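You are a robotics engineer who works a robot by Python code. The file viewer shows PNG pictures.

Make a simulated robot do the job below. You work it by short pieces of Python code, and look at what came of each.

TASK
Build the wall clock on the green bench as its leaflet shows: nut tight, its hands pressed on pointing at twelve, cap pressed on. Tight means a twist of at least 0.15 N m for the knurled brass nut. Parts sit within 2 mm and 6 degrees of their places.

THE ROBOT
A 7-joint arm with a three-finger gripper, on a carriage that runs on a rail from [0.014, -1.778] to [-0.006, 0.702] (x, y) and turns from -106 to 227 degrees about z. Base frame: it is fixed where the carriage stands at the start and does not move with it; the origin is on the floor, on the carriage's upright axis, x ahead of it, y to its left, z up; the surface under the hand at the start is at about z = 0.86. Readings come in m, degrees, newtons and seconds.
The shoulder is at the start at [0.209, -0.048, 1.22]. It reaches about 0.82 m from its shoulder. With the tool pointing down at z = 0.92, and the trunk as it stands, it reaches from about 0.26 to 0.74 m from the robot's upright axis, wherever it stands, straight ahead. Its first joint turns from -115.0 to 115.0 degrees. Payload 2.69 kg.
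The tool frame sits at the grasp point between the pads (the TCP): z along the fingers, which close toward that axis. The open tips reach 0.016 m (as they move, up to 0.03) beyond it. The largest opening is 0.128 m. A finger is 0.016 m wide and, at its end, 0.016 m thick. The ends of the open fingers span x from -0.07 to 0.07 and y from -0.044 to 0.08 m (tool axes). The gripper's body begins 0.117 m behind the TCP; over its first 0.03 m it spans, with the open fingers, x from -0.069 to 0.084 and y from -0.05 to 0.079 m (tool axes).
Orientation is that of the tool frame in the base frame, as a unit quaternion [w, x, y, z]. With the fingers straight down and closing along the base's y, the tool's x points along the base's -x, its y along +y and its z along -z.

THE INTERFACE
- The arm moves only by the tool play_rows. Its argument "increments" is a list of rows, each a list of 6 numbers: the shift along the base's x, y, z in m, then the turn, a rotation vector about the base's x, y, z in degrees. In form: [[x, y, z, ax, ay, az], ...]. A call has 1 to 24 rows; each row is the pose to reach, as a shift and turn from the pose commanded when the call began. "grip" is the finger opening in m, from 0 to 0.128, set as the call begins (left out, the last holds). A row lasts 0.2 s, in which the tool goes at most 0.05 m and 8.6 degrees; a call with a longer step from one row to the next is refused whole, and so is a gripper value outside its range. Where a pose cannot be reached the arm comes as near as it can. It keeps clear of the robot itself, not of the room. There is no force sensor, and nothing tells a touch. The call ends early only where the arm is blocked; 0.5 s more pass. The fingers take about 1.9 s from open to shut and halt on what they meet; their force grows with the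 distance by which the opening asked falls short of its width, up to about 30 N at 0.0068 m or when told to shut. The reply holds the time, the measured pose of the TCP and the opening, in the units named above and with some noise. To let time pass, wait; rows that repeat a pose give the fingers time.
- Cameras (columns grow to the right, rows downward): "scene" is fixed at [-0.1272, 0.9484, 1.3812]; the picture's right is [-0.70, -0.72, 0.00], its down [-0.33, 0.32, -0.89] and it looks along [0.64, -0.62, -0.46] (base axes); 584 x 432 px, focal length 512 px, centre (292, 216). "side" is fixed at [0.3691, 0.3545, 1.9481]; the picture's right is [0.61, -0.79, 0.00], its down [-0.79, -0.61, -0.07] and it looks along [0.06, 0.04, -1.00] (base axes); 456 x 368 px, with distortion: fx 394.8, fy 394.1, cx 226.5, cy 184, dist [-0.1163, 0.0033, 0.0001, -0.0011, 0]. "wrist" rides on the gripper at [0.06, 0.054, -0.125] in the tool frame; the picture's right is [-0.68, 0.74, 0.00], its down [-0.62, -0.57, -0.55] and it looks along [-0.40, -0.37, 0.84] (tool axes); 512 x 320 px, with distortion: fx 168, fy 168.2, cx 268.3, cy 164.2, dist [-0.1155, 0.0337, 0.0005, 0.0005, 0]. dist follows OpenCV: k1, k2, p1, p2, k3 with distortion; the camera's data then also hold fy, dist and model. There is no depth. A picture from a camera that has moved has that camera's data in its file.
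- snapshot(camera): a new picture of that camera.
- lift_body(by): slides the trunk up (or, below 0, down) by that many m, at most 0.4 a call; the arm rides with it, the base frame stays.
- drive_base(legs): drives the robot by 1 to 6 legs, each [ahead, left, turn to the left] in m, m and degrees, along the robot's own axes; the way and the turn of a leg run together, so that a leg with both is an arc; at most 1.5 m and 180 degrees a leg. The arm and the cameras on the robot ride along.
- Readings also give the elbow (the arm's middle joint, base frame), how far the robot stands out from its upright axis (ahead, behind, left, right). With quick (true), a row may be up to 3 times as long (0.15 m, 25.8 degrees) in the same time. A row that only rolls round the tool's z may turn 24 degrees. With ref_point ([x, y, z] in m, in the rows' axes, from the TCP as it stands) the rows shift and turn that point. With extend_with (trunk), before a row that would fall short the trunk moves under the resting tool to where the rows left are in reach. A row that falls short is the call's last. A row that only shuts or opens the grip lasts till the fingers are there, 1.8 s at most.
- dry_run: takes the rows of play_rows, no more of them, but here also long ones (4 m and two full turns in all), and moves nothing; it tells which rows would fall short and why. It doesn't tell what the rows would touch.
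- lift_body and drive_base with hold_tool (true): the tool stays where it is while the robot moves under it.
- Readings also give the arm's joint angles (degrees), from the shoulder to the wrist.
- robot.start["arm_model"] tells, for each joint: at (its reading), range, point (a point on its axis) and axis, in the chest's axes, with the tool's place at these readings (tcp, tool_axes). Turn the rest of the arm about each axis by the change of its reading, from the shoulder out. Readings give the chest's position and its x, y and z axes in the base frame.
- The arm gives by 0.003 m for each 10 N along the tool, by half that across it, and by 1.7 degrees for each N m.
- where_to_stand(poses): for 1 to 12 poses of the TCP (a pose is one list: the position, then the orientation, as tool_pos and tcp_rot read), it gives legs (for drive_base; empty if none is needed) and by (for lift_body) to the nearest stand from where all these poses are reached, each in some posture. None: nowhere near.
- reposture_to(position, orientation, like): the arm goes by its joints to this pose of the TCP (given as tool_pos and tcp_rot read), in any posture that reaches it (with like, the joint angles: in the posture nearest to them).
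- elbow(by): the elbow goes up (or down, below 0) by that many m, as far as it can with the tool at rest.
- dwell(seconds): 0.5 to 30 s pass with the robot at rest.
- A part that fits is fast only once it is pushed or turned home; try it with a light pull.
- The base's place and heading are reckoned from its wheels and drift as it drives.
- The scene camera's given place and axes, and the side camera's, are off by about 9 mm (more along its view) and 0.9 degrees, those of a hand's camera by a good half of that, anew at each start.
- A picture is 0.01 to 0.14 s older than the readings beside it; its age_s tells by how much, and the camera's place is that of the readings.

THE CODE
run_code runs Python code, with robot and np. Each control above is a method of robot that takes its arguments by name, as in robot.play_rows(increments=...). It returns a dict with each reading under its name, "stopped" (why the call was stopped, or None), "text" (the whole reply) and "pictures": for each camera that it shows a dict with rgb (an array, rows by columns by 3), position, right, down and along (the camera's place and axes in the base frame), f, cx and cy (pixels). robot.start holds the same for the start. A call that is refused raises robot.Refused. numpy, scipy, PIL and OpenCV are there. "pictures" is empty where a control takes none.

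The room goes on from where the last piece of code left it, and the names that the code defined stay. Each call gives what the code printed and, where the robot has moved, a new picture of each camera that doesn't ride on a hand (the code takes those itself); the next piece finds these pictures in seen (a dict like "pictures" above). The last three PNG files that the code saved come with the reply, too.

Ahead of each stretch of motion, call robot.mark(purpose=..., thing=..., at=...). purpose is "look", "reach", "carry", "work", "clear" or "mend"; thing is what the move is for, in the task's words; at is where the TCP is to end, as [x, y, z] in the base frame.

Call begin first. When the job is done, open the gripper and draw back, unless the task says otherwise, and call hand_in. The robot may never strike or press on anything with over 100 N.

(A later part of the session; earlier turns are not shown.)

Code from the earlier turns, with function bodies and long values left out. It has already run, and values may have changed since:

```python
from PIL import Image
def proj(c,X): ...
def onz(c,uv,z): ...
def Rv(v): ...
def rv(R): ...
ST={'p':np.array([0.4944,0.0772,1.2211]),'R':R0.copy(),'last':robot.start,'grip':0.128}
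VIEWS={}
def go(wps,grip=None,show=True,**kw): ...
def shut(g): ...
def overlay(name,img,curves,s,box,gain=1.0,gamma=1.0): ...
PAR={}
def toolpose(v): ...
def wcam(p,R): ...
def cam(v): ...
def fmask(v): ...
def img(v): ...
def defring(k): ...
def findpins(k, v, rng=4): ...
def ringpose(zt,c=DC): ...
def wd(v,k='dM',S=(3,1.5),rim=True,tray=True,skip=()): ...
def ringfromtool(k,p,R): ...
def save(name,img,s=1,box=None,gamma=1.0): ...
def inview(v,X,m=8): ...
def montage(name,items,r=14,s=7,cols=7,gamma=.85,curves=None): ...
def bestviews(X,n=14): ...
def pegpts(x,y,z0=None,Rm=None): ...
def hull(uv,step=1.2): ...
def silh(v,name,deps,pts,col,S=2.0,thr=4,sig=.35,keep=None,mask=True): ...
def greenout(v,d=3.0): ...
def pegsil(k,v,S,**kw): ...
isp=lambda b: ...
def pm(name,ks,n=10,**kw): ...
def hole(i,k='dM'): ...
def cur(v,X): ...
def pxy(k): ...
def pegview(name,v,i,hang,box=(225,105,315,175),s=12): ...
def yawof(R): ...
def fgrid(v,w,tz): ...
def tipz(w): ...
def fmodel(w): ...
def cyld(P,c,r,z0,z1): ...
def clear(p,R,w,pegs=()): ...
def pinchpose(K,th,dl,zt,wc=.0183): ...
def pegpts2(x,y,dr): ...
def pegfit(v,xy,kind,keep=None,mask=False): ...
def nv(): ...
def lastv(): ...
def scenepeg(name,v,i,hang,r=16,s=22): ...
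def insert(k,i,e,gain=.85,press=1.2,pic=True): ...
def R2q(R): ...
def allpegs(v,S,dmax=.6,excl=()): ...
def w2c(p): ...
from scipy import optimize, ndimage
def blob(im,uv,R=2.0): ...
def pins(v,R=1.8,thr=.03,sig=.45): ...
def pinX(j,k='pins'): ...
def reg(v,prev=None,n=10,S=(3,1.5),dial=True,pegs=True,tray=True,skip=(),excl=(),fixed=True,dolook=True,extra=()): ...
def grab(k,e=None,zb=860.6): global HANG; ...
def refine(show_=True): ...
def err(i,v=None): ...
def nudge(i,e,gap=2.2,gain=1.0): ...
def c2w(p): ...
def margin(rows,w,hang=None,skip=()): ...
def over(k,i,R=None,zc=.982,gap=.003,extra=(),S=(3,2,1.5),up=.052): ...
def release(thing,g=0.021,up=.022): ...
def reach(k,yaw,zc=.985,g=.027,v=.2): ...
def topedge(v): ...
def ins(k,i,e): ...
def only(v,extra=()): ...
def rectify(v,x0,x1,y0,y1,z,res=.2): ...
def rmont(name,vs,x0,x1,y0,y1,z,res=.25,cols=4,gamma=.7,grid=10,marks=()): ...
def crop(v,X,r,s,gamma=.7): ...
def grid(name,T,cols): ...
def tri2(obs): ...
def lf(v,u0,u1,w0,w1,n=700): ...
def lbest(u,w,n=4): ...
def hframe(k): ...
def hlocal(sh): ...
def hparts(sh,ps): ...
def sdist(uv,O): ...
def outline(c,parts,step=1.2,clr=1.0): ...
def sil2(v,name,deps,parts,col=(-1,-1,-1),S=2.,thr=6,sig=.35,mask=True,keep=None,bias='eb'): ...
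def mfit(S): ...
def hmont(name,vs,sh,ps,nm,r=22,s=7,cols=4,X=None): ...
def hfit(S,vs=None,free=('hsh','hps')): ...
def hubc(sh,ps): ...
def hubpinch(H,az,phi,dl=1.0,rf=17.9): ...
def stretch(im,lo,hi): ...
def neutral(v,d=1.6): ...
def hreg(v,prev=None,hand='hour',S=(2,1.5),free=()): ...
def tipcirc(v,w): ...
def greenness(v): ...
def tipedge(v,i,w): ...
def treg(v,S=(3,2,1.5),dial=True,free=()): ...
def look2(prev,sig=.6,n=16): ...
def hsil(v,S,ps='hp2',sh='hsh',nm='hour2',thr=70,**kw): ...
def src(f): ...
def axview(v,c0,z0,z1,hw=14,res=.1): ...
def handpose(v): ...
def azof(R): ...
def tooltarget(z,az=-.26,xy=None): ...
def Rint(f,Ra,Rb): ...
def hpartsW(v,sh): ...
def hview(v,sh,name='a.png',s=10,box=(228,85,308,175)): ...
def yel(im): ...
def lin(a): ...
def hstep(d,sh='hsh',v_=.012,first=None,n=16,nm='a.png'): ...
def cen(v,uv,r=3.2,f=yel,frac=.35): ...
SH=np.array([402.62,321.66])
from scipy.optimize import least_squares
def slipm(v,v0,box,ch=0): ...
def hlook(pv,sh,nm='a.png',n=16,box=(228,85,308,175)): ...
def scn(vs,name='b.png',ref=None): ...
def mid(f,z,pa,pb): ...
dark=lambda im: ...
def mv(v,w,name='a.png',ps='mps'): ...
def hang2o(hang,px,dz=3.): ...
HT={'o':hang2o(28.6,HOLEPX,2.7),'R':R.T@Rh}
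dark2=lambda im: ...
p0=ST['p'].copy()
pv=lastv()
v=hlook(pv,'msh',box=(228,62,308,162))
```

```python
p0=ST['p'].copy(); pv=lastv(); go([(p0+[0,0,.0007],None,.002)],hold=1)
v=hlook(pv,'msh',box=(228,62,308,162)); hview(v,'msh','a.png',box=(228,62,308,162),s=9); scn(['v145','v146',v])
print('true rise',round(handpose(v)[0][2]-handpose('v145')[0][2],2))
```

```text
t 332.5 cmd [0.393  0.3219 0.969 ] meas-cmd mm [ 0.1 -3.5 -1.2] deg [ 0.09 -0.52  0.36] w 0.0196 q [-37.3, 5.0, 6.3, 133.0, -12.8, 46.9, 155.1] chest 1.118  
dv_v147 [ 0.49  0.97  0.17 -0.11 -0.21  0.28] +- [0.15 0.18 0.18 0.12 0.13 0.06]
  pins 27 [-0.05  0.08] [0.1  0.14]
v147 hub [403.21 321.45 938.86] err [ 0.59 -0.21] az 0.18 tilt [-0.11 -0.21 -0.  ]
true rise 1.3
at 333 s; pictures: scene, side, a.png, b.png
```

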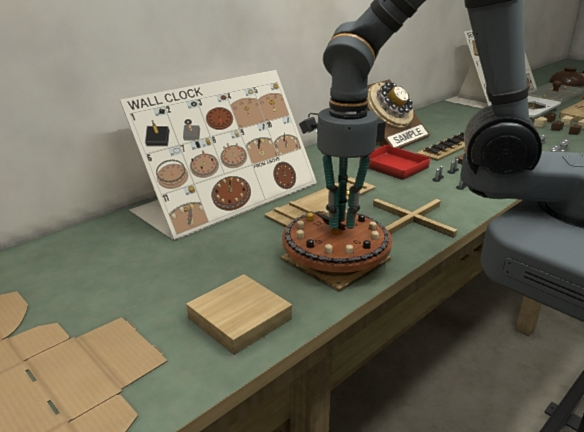

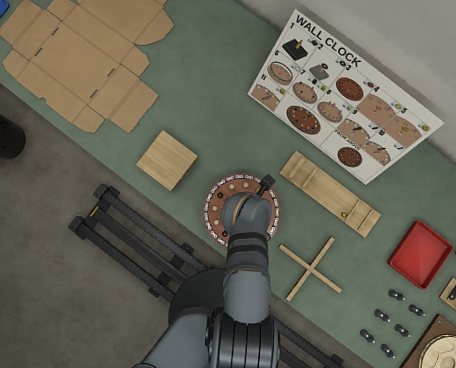

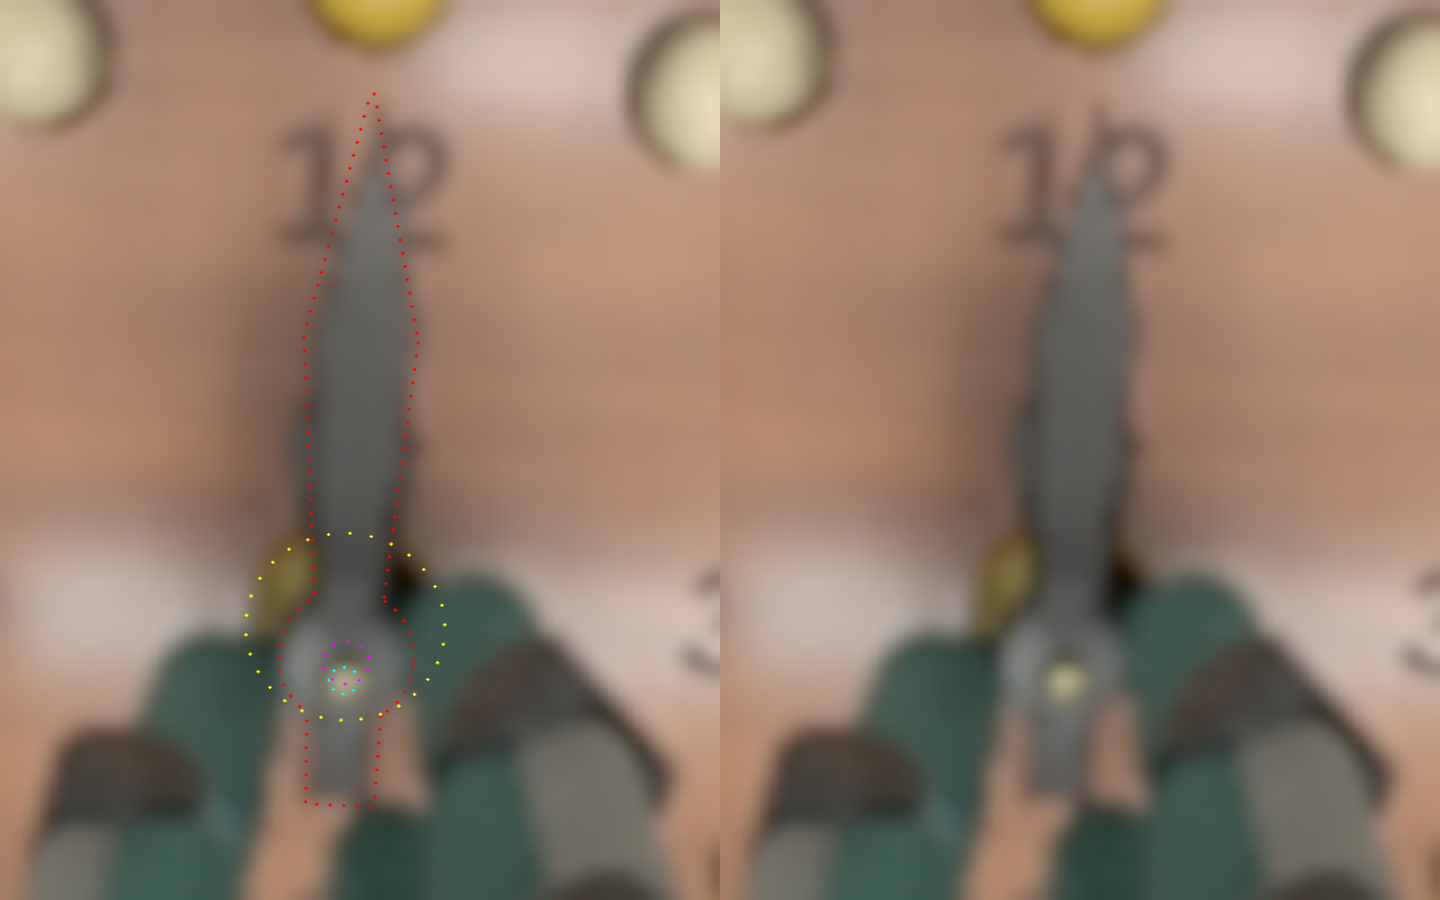

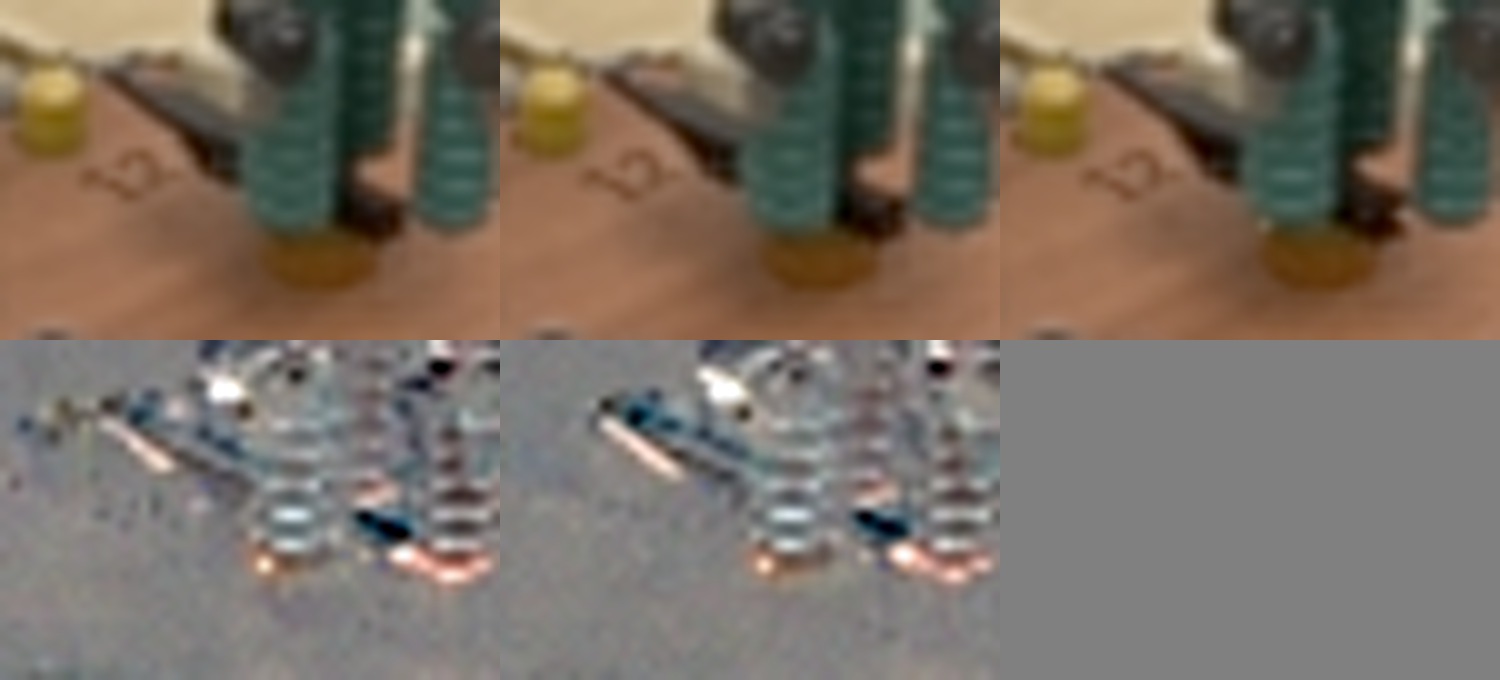

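```python
B={'Lkn':(236,142,250,156),'Rkn':(280,134,292,148),'Lk2':(222,174,242,190),'Rk2':(284,162,300,178),'3rd':(266,216,286,230)}
def flex(vs,ref):
    for w_ in vs: print(w_,'dvz %5.2f dvx %5.2f dvy %5.2f tilt %5.2f'%(PAR['dv_'+w_][2],PAR['dv_'+w_][0],PAR['dv_'+w_][1],PAR['dv_'+w_][4]),' '.join('%s %s'%(k,slipm(w_,ref,b,1)) for k,b in B.items()))
flex(['v%d'%i for i in range(124,137)],'v126'); print()
flex(['v%d'%i for i in range(142,148)],'v143')
im=overlay(None,img('v147'),[np.array([[x,y] for x in np.linspace(b[0],b[2],8) for y in (b[1],b[3])]) for b in B.values()],6,(200,110,330,240),gamma=.7); Image.fromarray(im).save('a.png')
```

```text
v124 dvz -0.18 dvx -0.16 dvy  0.82 tilt -0.03 Lkn [0.02 0.04] Rkn [0.   0.04] Lk2 [0.2  0.09] Rk2 [ 0.05 -0.04] 3rd [0.07 0.11]
v125 dvz  0.69 dvx -0.10 dvy  1.14 tilt -0.13 Lkn [0.05 0.04] Rkn [0.01 0.07] Lk2 [0.25 0.17] Rk2 [-0.02  0.03] 3rd [0.02 0.06]
v126 dvz  0.81 dvx  0.04 dvy  0.91 tilt -0.20 Lkn [-0. -0.] Rkn [0. 0.] Lk2 [ 0. -0.] Rk2 [0. 0.] 3rd [0. 0.]
v127 dvz  0.06 dvx -0.57 dvy  1.22 tilt -0.12 Lkn [-0.01  0.03] Rkn [-0.01  0.08] Lk2 [0.06 0.05] Rk2 [ 0.05 -0.07] 3rd [0.   0.01]
v128 dvz  3.14 dvx -1.29 dvy  1.42 tilt -0.30 Lkn [-0.02  0.05] Rkn [-0.    0.03] Lk2 [0.04 0.03] Rk2 [-0.07  0.07] 3rd [-0.02 -0.  ]
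v129 dvz  4.29 dvx -1.78 dvy  1.50 tilt -0.32 Lkn [-0.03  0.08] Rkn [-0.03  0.03] Lk2 [0.02 0.02] Rk2 [-0.    0.02] 3rd [-0.03  0.03]
v130 dvz -1.50 dvx -0.89 dvy  1.42 tilt -0.06 Lkn [0.15 0.18] Rkn [0.05 0.08] Lk2 [ 0.09 -0.02] Rk2 [-0.1   0.06] 3rd [ 0.02 -0.01]
v131 dvz  0.14 dvx  0.20 dvy  1.00 tilt -0.22 Lkn [0.15 0.03] Rkn [0.04 0.06] Lk2 [ 0.07 -0.06] Rk2 [-0.17  0.15] 3rd [ 0.13 -0.05]
v132 dvz  0.10 dvx -0.53 dvy  1.46 tilt -0.09 Lkn [0.12 0.04] Rkn [-0.06  0.05] Lk2 [0.28 0.1 ] Rk2 [-0.07  0.07] 3rd [0.04 0.12]
v133 dvz  0.58 dvx -0.20 dvy  0.83 tilt -0.13 Lkn [0.11 0.03] Rkn [-0.02  0.07] Lk2 [0.15 0.04] Rk2 [-0.09  0.05] 3rd [0.06 0.06]
v134 dvz  4.02 dvx -0.88 dvy  1.05 tilt -0.34 Lkn [0.15 0.09] Rkn [-0.01  0.  ] Lk2 [ 0.03 -0.08] Rk2 [-0.13  0.11] 3rd [0.03 0.02]
v135 dvz -1.08 dvx -0.65 dvy  0.97 tilt -0.04 Lkn [0.21 0.04] Rkn [0.09 0.05] Lk2 [ 0.09 -0.04] Rk2 [-0.14  0.11] 3rd [ 0.11 -0.03]
v136 dvz -1.27 dvx -0.73 dvy  0.97 tilt -0.11 Lkn [0.16 0.03] Rkn [0.09 0.06] Lk2 [ 0.09 -0.04] Rk2 [-0.14  0.1 ] 3rd [0.06 0.02]

v142 dvz  0.91 dvx -0.00 dvy  1.67 tilt -0.18 Lkn [0.03 0.01] Rkn [0.05 0.04] Lk2 [0.18 0.14] Rk2 [-0.07  0.06] 3rd [0.04 0.03]
v143 dvz  0.63 dvx  0.51 dvy  1.16 tilt -0.16 Lkn [ 0. -0.] Rkn [0. 0.] Lk2 [ 0. -0.] Rk2 [0. 0.] 3rd [0. 0.]
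v144 dvz  3.32 dvx  0.95 dvy  1.02 tilt -0.45 Lkn [0.01 0.01] Rkn [0.14 0.08] Lk2 [-0.06 -0.  ] Rk2 [-0.06  0.12] 3rd [-0.06 -0.06]
v145 dvz  4.32 dvx  0.68 dvy  1.00 tilt -0.48 Lkn [-0.05  0.05] Rkn [ 0.23 -0.09] Lk2 [-0.11 -0.03] Rk2 [ 0.23 -0.2 ] 3rd [-0.01  0.05]
v146 dvz -0.30 dvx  0.51 dvy  0.96 tilt -0.24 Lkn [-0.05  0.04] Rkn [ 0.08 -0.02] Lk2 [-0.04 -0.  ] Rk2 [-0.05  0.06] 3rd [-0.04  0.01]
v147 dvz  0.17 dvx  0.49 dvy  0.97 tilt -0.21 Lkn [0.01 0.03] Rkn [0.18 0.07] Lk2 [ 0.01 -0.04] Rk2 [-0.05  0.07] 3rd [-0.07 -0.02]
at 333 s; pictures: a.png
```

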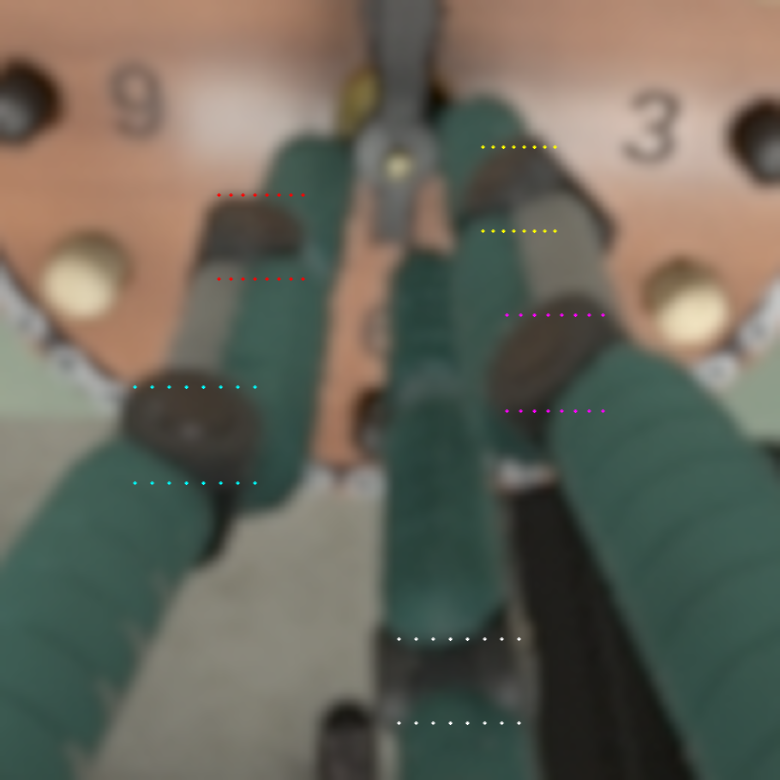

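```python
p,R=toolpose('v147'); HT['o']=R.T@(np.r_[SH,938.9]-p*1e3); print(HT['o'].round(2), proj(cam('tool'),(HT['o']-[0,0,3])*1e-3).round(2))
robot.mark(purpose='mend',thing='minute hand',at=[float(x) for x in ST['p']+[0,0,.0095]])
p0=ST['p'].copy(); pv=lastv(); go([(p0+[0,0,.0095],None,.02)])
v=hlook(pv,'msh',n=24); hview(v,'msh','a.png',box=(246,112,286,158),s=20); scn(['v137','v142',v])
print('hole',cen(v,(266,135.4),2.3,f=dark2,frac=.4).round(2),'tail',slipm(v,'v142',(260,145,270,151)),'blade',slipm(v,'v142',(258,90,278,112)))
```

```text
[ 7.52  4.57 28.76] [[265.73 135.71]]
t 333.6 cmd [0.393  0.3219 0.9785] meas-cmd mm [ 1.8 -4.1  0.4] deg [ 0.09 -0.52  0.36] w 0.0196 q [-37.2, 4.8, 4.9, 131.6, -13.7, 50.2, 154.2] chest 1.118  
dv_v148 [ 0.69  1.26  0.59 -0.05 -0.16  0.3 ] +- [0.18 0.2  0.19 0.12 0.13 0.06]
  pins 27 [-0.05  0.06] [0.09 0.12]
v148 hub [402.77 321.95 948.82] err [0.15 0.29] az 0.2 tilt [-0.04 -0.16 -0.  ]
hole [265.87 135.46] tail [-0.29 -0.11] blade [0.14 1.11]
at 334 s; pictures: scene, side, a.png, b.png
```

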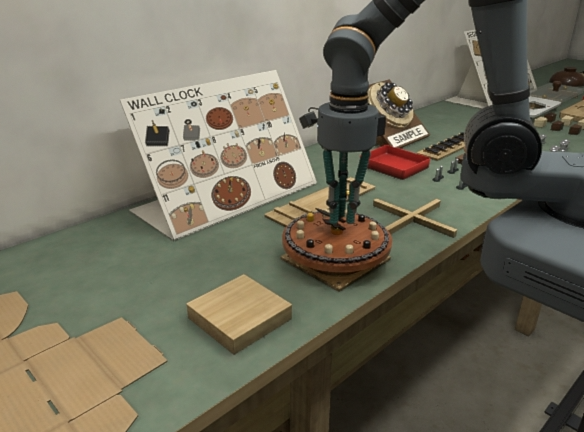

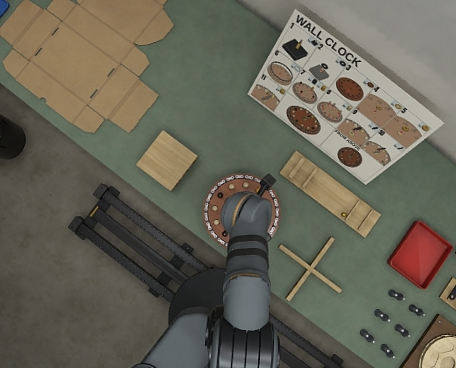

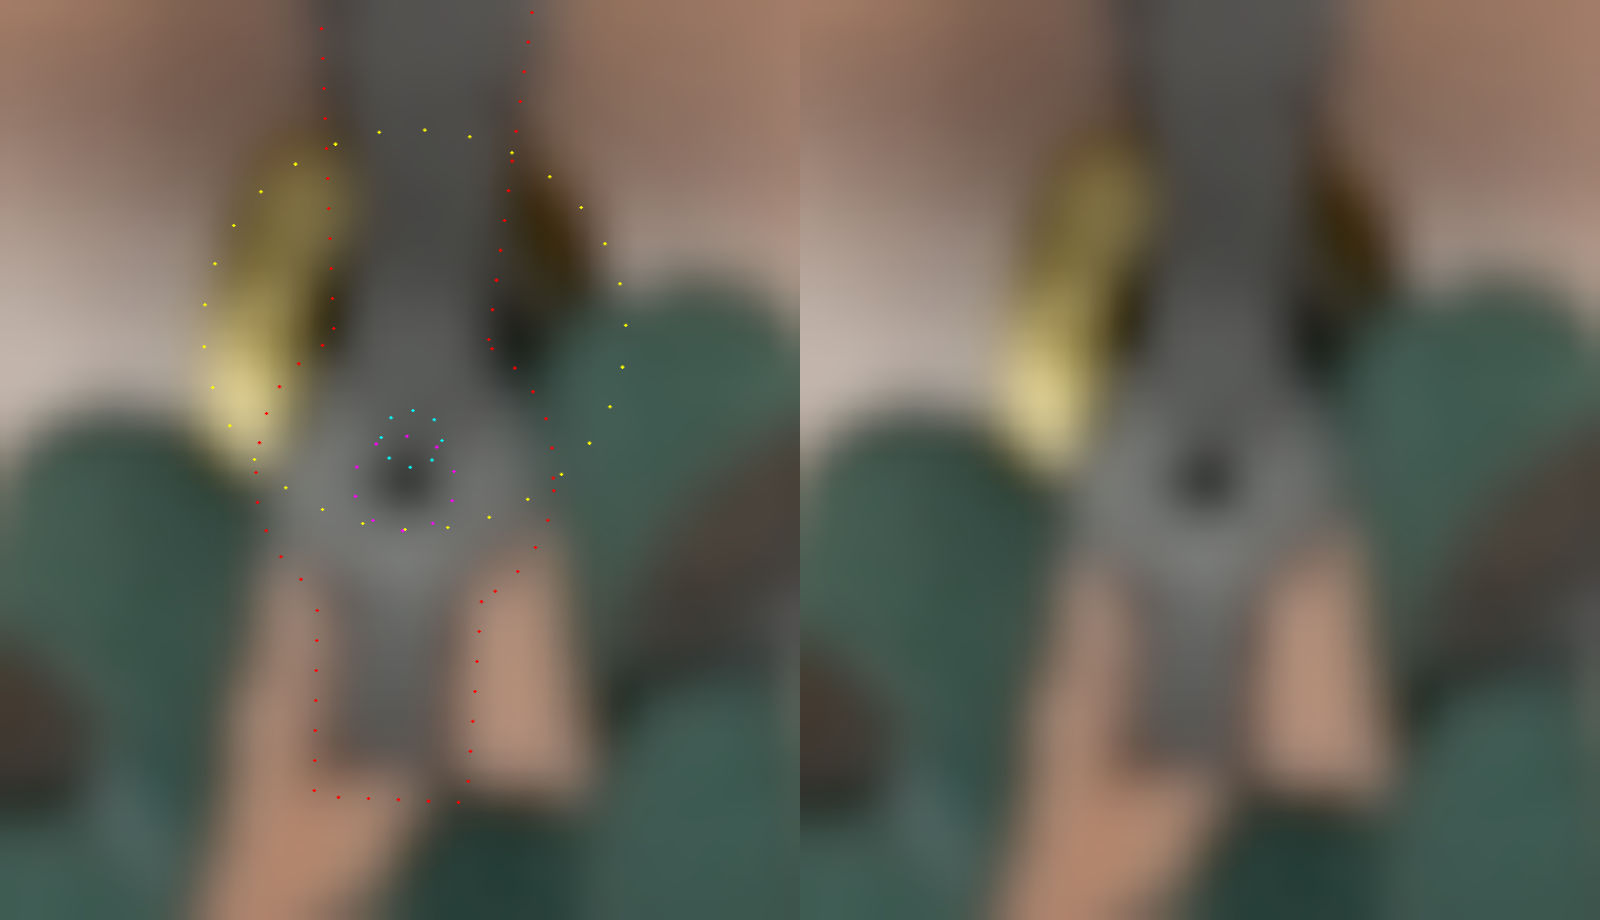

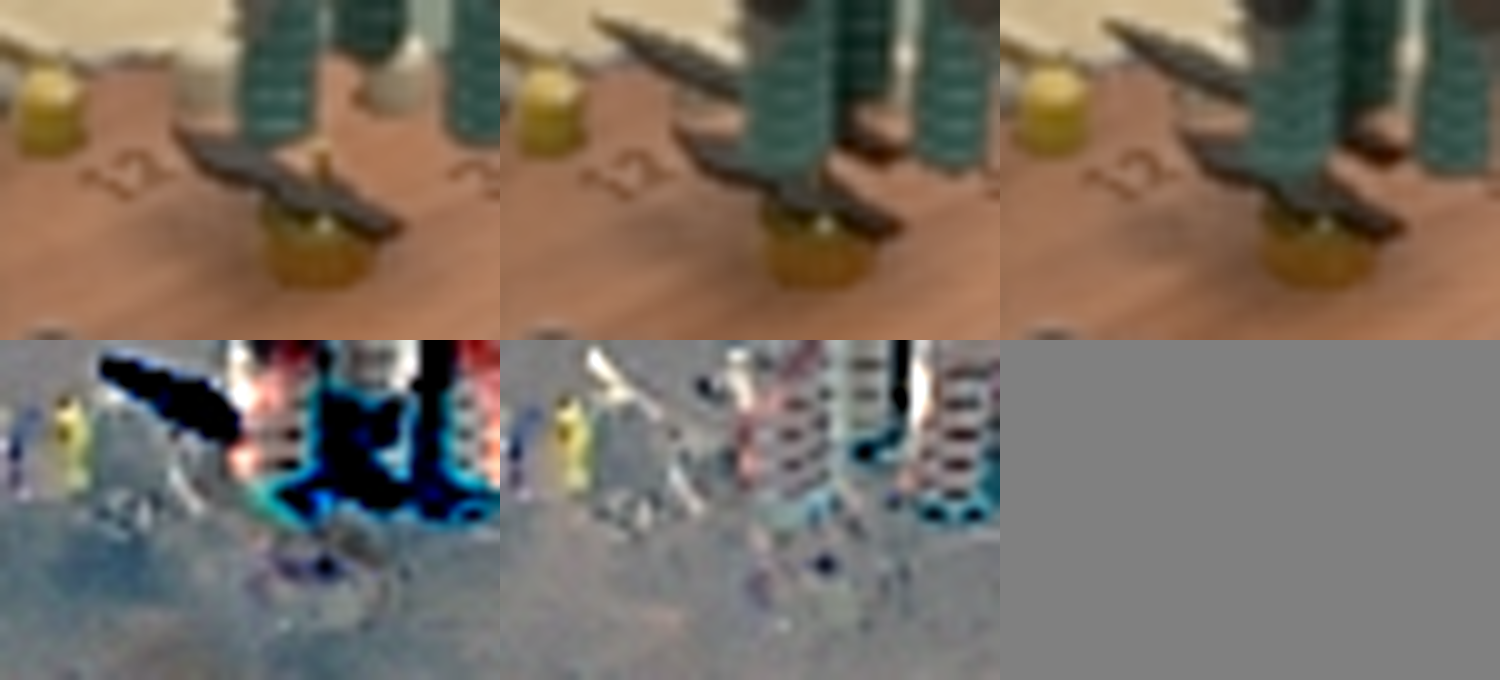

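```python
robot.mark(purpose='work',thing='minute hand',at=[float(x) for x in ST['p']+[-.0002,-.0003,-.0112]])
p0=ST['p'].copy(); pv=lastv(); go([(p0+[-.0002,-.00025,-.0058],None,.007)])
v=hlook(pv,'msh'); hview(v,'msh','a.png',box=(246,112,286,158),s=20)
```

```text
t 334.9 cmd [0.3928 0.3217 0.9727] meas-cmd mm [ 0.4 -5.2 -0.8] deg [ 0.09 -0.52  0.36] w 0.0196 q [-37.3, 5.0, 5.7, 132.6, -13.2, 48.1, 154.7] chest 1.118  
dv_v149 [ 0.6   1.17  0.5  -0.1  -0.15  0.26] +- [0.16 0.19 0.18 0.12 0.13 0.06]
  pins 27 [-0.05  0.06] [0.14 0.12]
v149 hub [402.49 321.6  942.92] err [-0.13 -0.06] az 0.16 tilt [-0.1  -0.15 -0.  ]
at 335 s; pictures: scene, side, a.png
```

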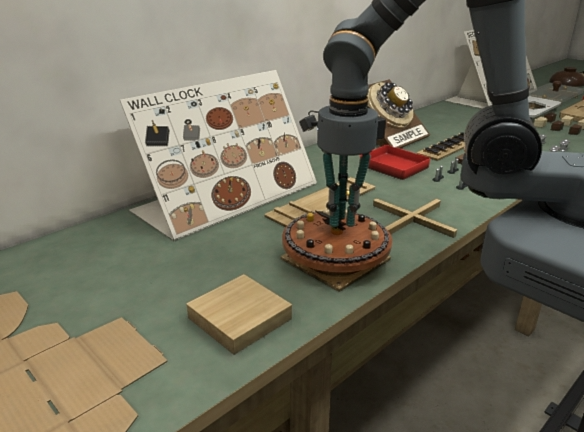

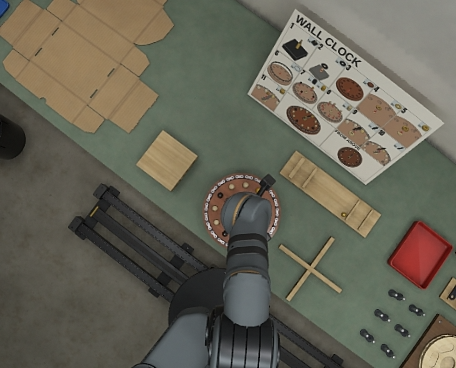

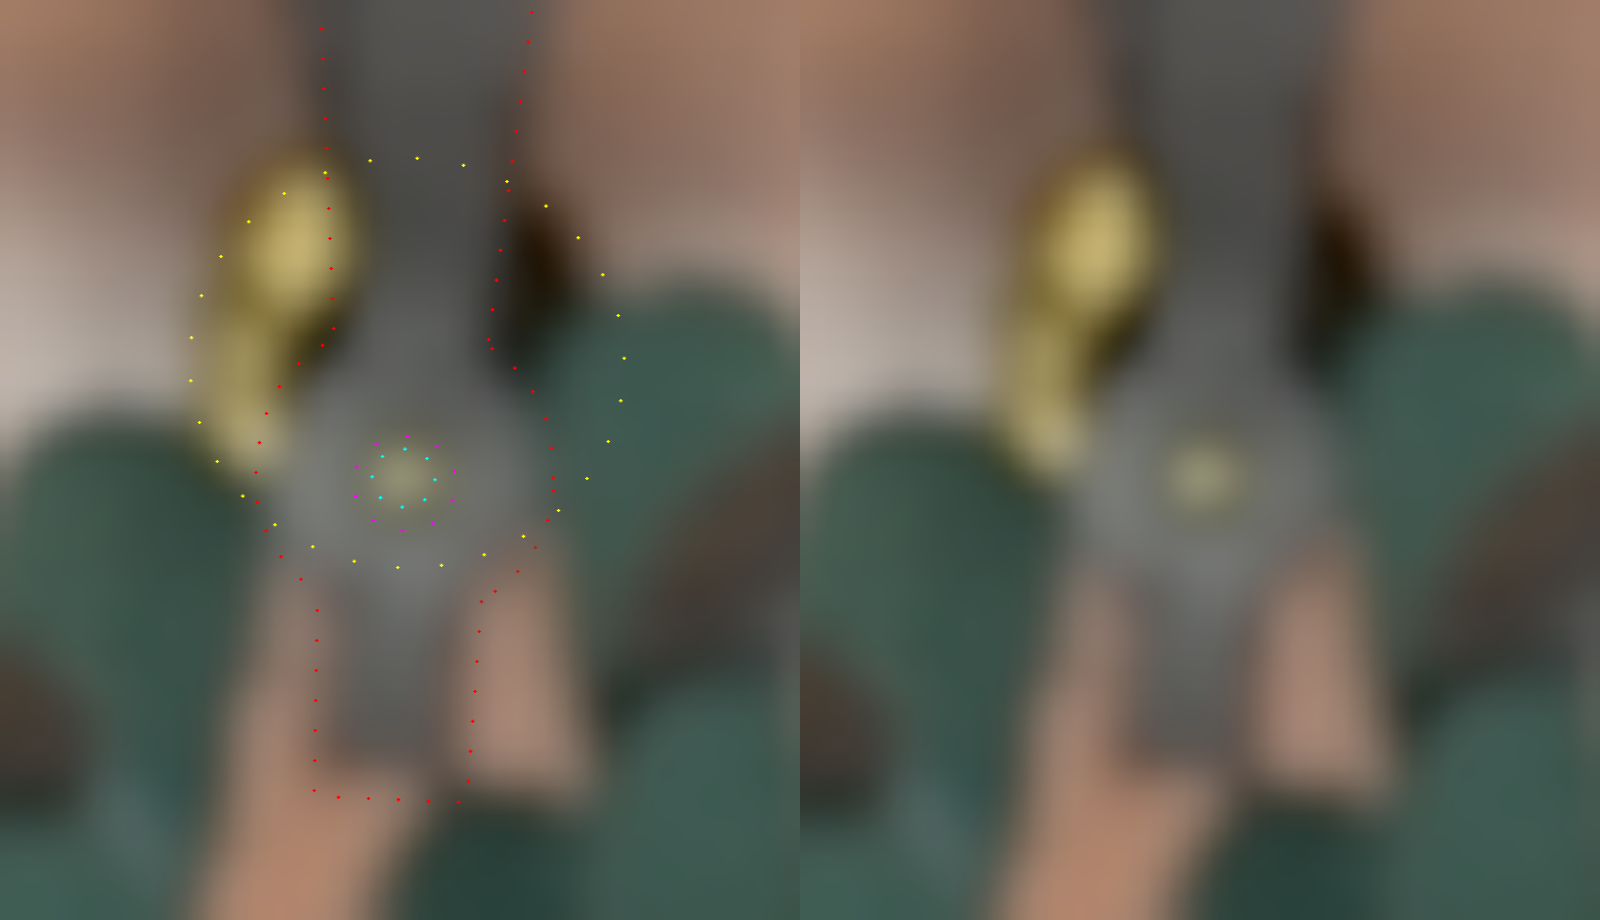

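```python
p0=ST['p'].copy(); pv=lastv(); go([(p0+[.0001,0,-.0096],None,.008)],hold=1)
v=hlook(pv,'msh',box=(228,62,308,162)); hview(v,'msh','a.png',box=(228,62,308,162),s=9); scn(['v144','v145',v])
```

```text
t 336.8 cmd [0.3929 0.3217 0.9631] meas-cmd mm [ 0.4 -4.7  3.5] deg [ 0.18 -0.74  0.11] w 0.0196 q [-37.5, 5.3, 6.4, 133.4, -12.6, 45.9, 155.3] chest 1.1181  
dv_v150 [ 0.55  1.22  4.4  -0.   -0.49  0.3 ] +- [0.15 0.18 0.18 0.12 0.13 0.06]
  pins 29 [-0.02  0.16] [0.14 0.12]
v150 hub [402.72 321.73 937.28] err [0.1  0.07] az 0.2 tilt [ 0.   -0.49 -0.  ]
at 337 s; pictures: scene, side, a.png, b.png
```

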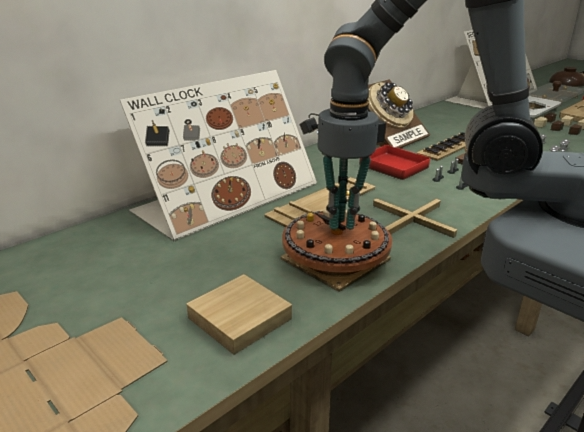

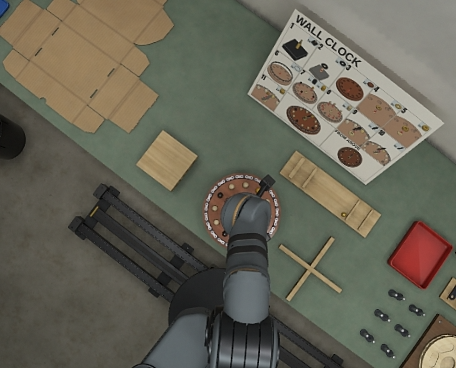

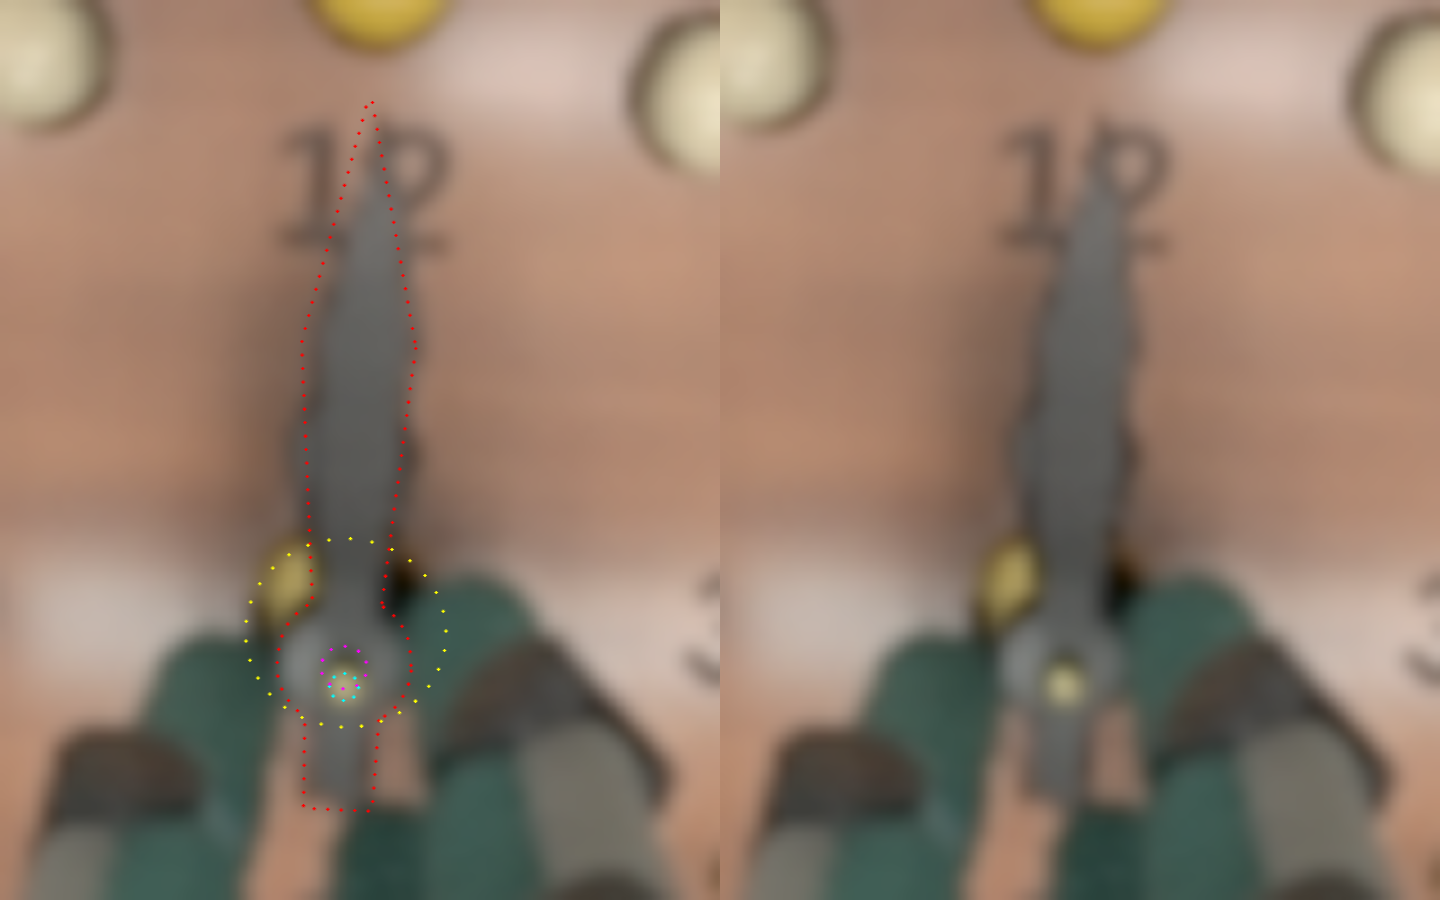

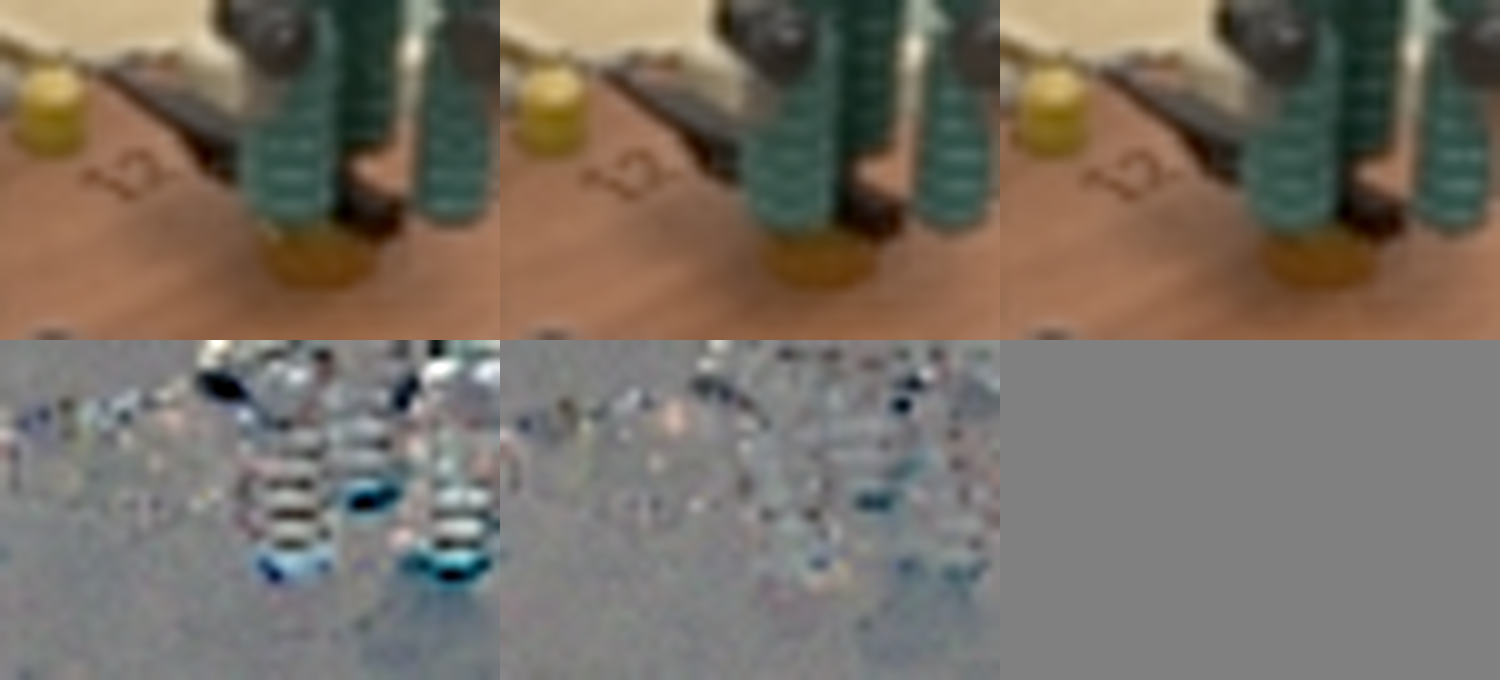

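```python
p0=ST['p'].copy(); pv=lastv(); go([(p0+[0,0,.0049],None,.006)],hold=1)
v=hlook(pv,'msh',box=(228,62,308,162),n=32); scn(['v146','v150',v])
print('true rise',round(handpose(v)[0][2]-handpose('v150')[0][2],2))
```

```text
t 338.3 cmd [0.3929 0.3217 0.968 ] meas-cmd mm [ 0.5 -4.7 -1.3] deg [ 0.05 -0.42  0.21] w 0.0196 q [-37.5, 5.2, 6.4, 133.2, -12.7, 46.5, 155.1] chest 1.1179  
dv_v151 [ 0.61  1.21 -0.07 -0.07 -0.27  0.38] +- [0.15 0.17 0.17 0.12 0.13 0.06]
  pins 30 [-0.02  0.07] [0.13 0.15]
v151 hub [402.66 321.69 937.67] err [0.04 0.03] az 0.27 tilt [-0.07 -0.27 -0.  ]
true rise 0.39
at 338 s; pictures: scene, side, a.png, b.png
```

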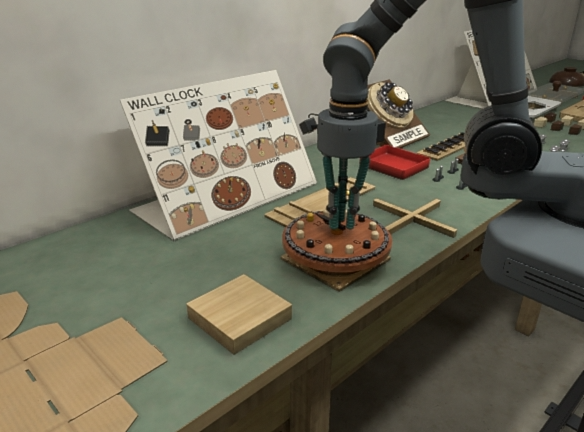

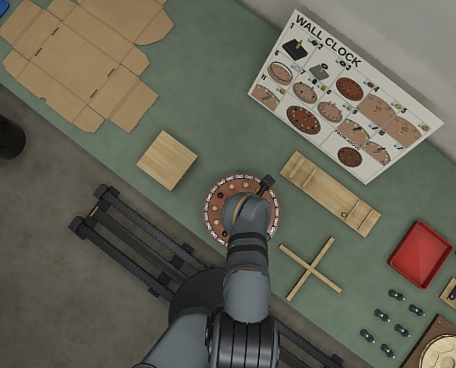

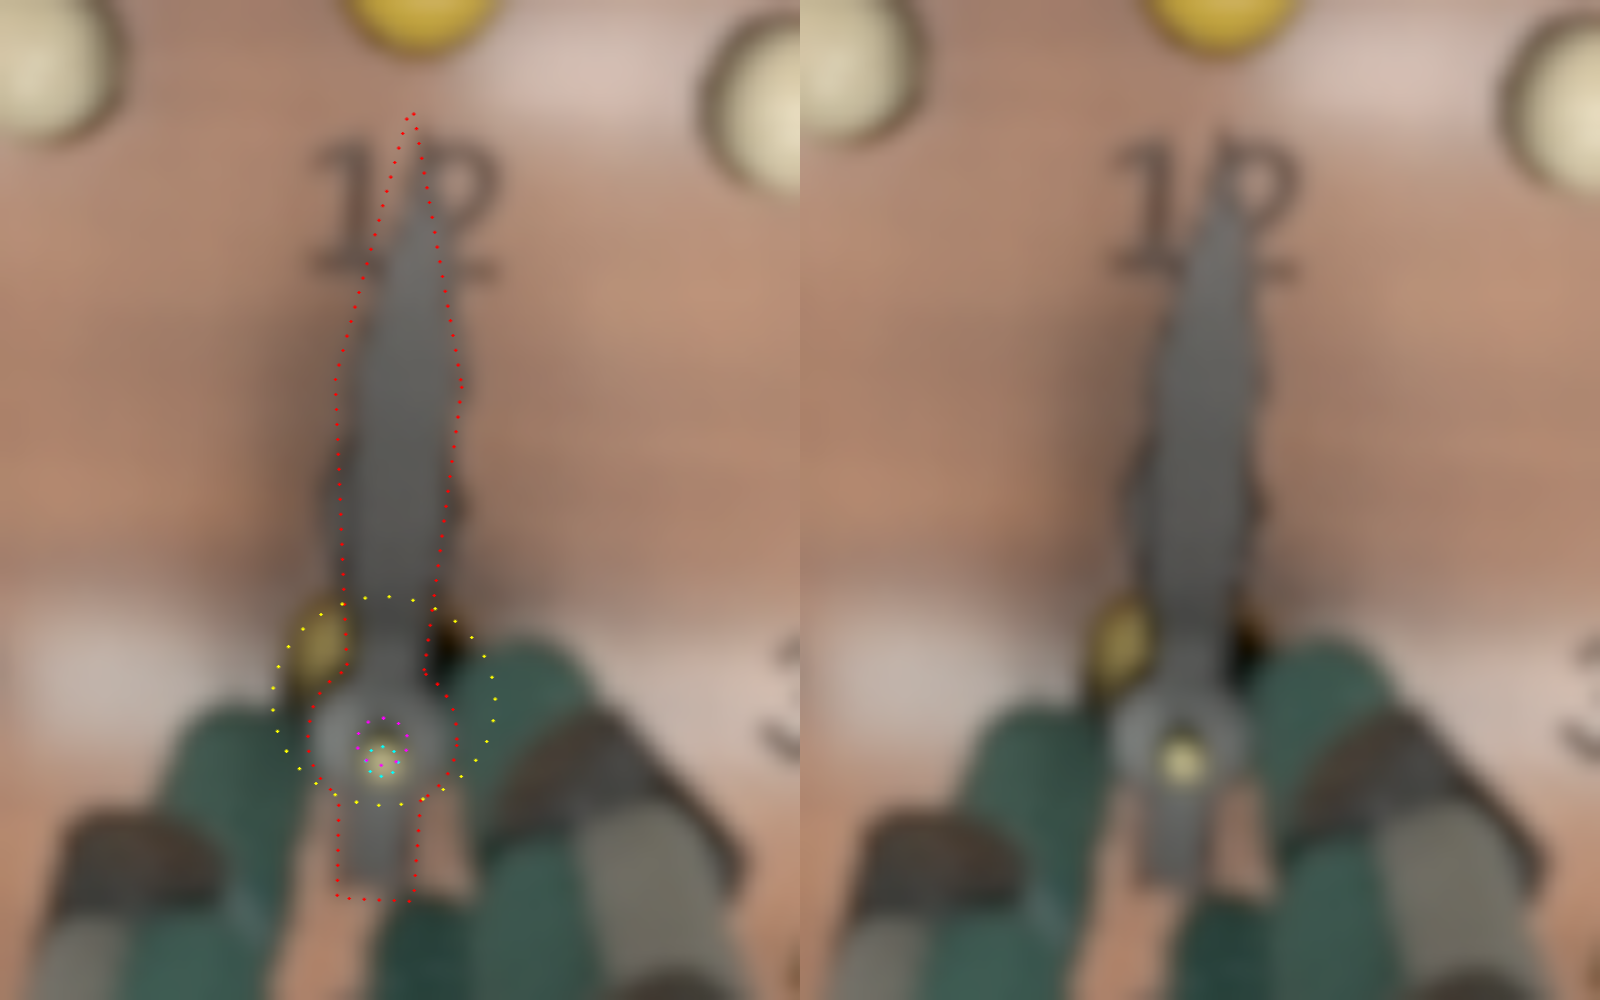

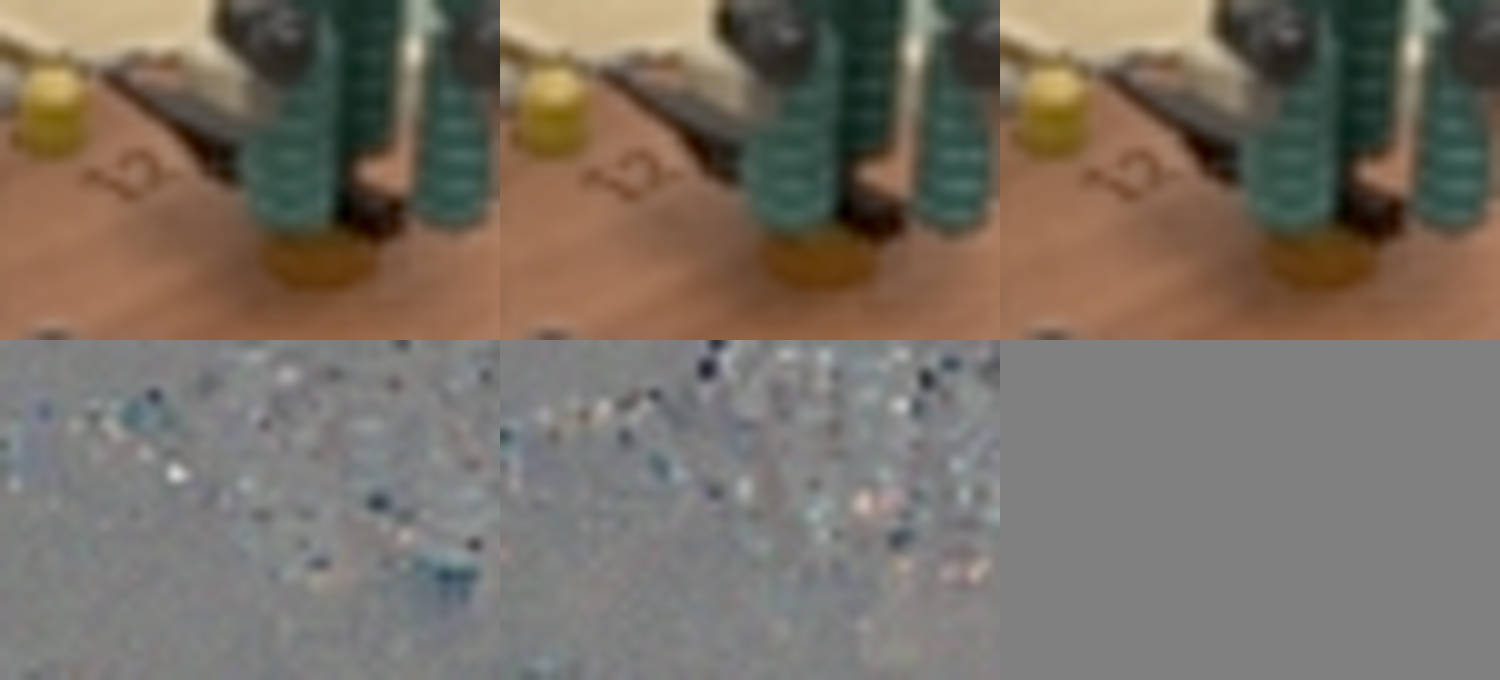

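```python
def dense(va,vb):
    # tool motion relative to the dial between two wrist pictures, from the ring, pegs and numerals
    pa,Ra=toolpose(va); ca=wcam(pa,Ra); A=np.asarray(img(va),np.float64).mean(2); Bm=np.asarray(img(vb),np.float64).mean(2)
    hp=lambda a:ndimage.gaussian_filter(a,.6)-ndimage.gaussian_filter(a,3.5)
    A=hp(A); Bm=ndimage.spline_filter(hp(Bm))
    yy,xx=np.mgrid[5:200,150:400]; uv=np.c_[xx.ravel(),yy.ravel()].astype(float); X=onz(ca,uv,.9203)
    r=np.hypot(X[:,0]-.40215,X[:,1]-.322)*1e3; m=ndimage.binary_dilation(fmask(va)|fmask(vb),iterations=7)[yy.ravel(),xx.ravel()]
    ok=(r>86)&(r<99.5)&~m; uv,X=uv[ok],X[ok]; a=A[uv[:,1].astype(int),uv[:,0].astype(int)]
    def f(p):
        c=wcam(pa+p[:3]*1e-3,Rv(p[3:6])@Ra); u=proj(c,X); return np.r_[p[6]*ndimage.map_coordinates(Bm,[u[:,1],u[:,0]],order=3,prefilter=False)-a,p[3:5]*2]
    pb,Rb=toolpose(vb); s=least_squares(f,np.r_[(pb-pa)*1e3+.001,rv(Rb@Ra.T)+.001,1],loss='soft_l1',f_scale=2,diff_step=None).x
    h=HT['o']; d=s[:3]+(Rv(s[3:6])@Ra-Ra)@h
    return d.round(2),s[3:6].round(2)
for a,b in (('v128','v129'),('v129','v130'),('v130','v131'),('v134','v135'),('v135','v136'),('v144','v145'),('v145','v146'),('v146','v147'),('v145','v150'),('v150','v151')):
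    print(a,b,*dense(a,b),'cmd',((VIEWS[b]['cmd'][0]-VIEWS[a]['cmd'][0])*1e3).round(2))
```

```text
v128 v129 [-0.07 -0.05 -1.45] [-0.02 -0.08 -0.01] cmd [ 0.4  -0.15 -2.5 ]
v129 v130 [ 0.04  0.04 -0.26] [-0.08 -0.12 -0.02] cmd [-0.6   0.15  6.3 ]
v130 v131 [0.27 0.05 2.5 ] [-0.07  0.27 -0.03] cmd [-1.    0.45  0.3 ]
v134 v135 [-0.06 -0.06 -0.39] [-0.01  0.26  0.08] cmd [-0.15  0.05  5.2 ]
v135 v136 [-0.03  0.01  0.01] [-0.02 -0.01  0.04] cmd [0. 0. 0.]
v144 v145 [-0.08  0.04 -0.89] [-0.1   0.03  0.14] cmd [ 0.2  0.  -2. ]
v145 v146 [-0.03 -0.03 -0.15] [-0.04  0.26  0.14] cmd [0.2 0.  4.8]
v146 v147 [-0.05 -0.02  1.03] [-0.03  0.01  0.  ] cmd [0.  0.  0.7]
v145 v150 [-0.   -0.03 -0.26] [0.08 0.01 0.15] cmd [ 0.1  -0.25 -0.4 ]
v150 v151 [-0.01  0.   -0.01] [-0.09  0.22  0.06] cmd [0.  0.  4.9]
at 338 s; pictures: none, as the robot has not moved
```

```python
robot.mark(purpose='clear',thing='minute hand',at=[float(x) for x in ST['p']+[0,0,.025]])
pv=lastv(); shut(.025)
v=hlook(pv,'msh',box=(228,62,308,162),n=32); scn(['v150','v151',v])
print('spring-back',round(handpose(v)[0][2]-handpose('v151')[0][2],2),dense('v151',v))
```

```text
t 338.9 cmd [0.3929 0.3217 0.968 ] meas-cmd mm [ 0.5 -4.7 -1.2] deg [ 0.09 -0.52  0.21] w 0.0247 q [-37.5, 5.2, 6.4, 133.2, -12.7, 46.5, 155.1] chest 1.118  
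dv_v152 [ 0.62  1.18  0.02 -0.08 -0.26  0.39] +- [0.15 0.18 0.17 0.12 0.13 0.06]
  pins 29 [-0.03  0.07] [0.13 0.14]
v152 hub [402.67 321.66 937.76] err [ 0.05 -0.  ] az 0.28 tilt [-0.08 -0.27 -0.  ]
spring-back 0.09 (array([ 0.03, -0.02,  0.14]), array([-0.02,  0.03,  0.01]))
at 339 s; pictures: scene, side, a.png, b.png
```

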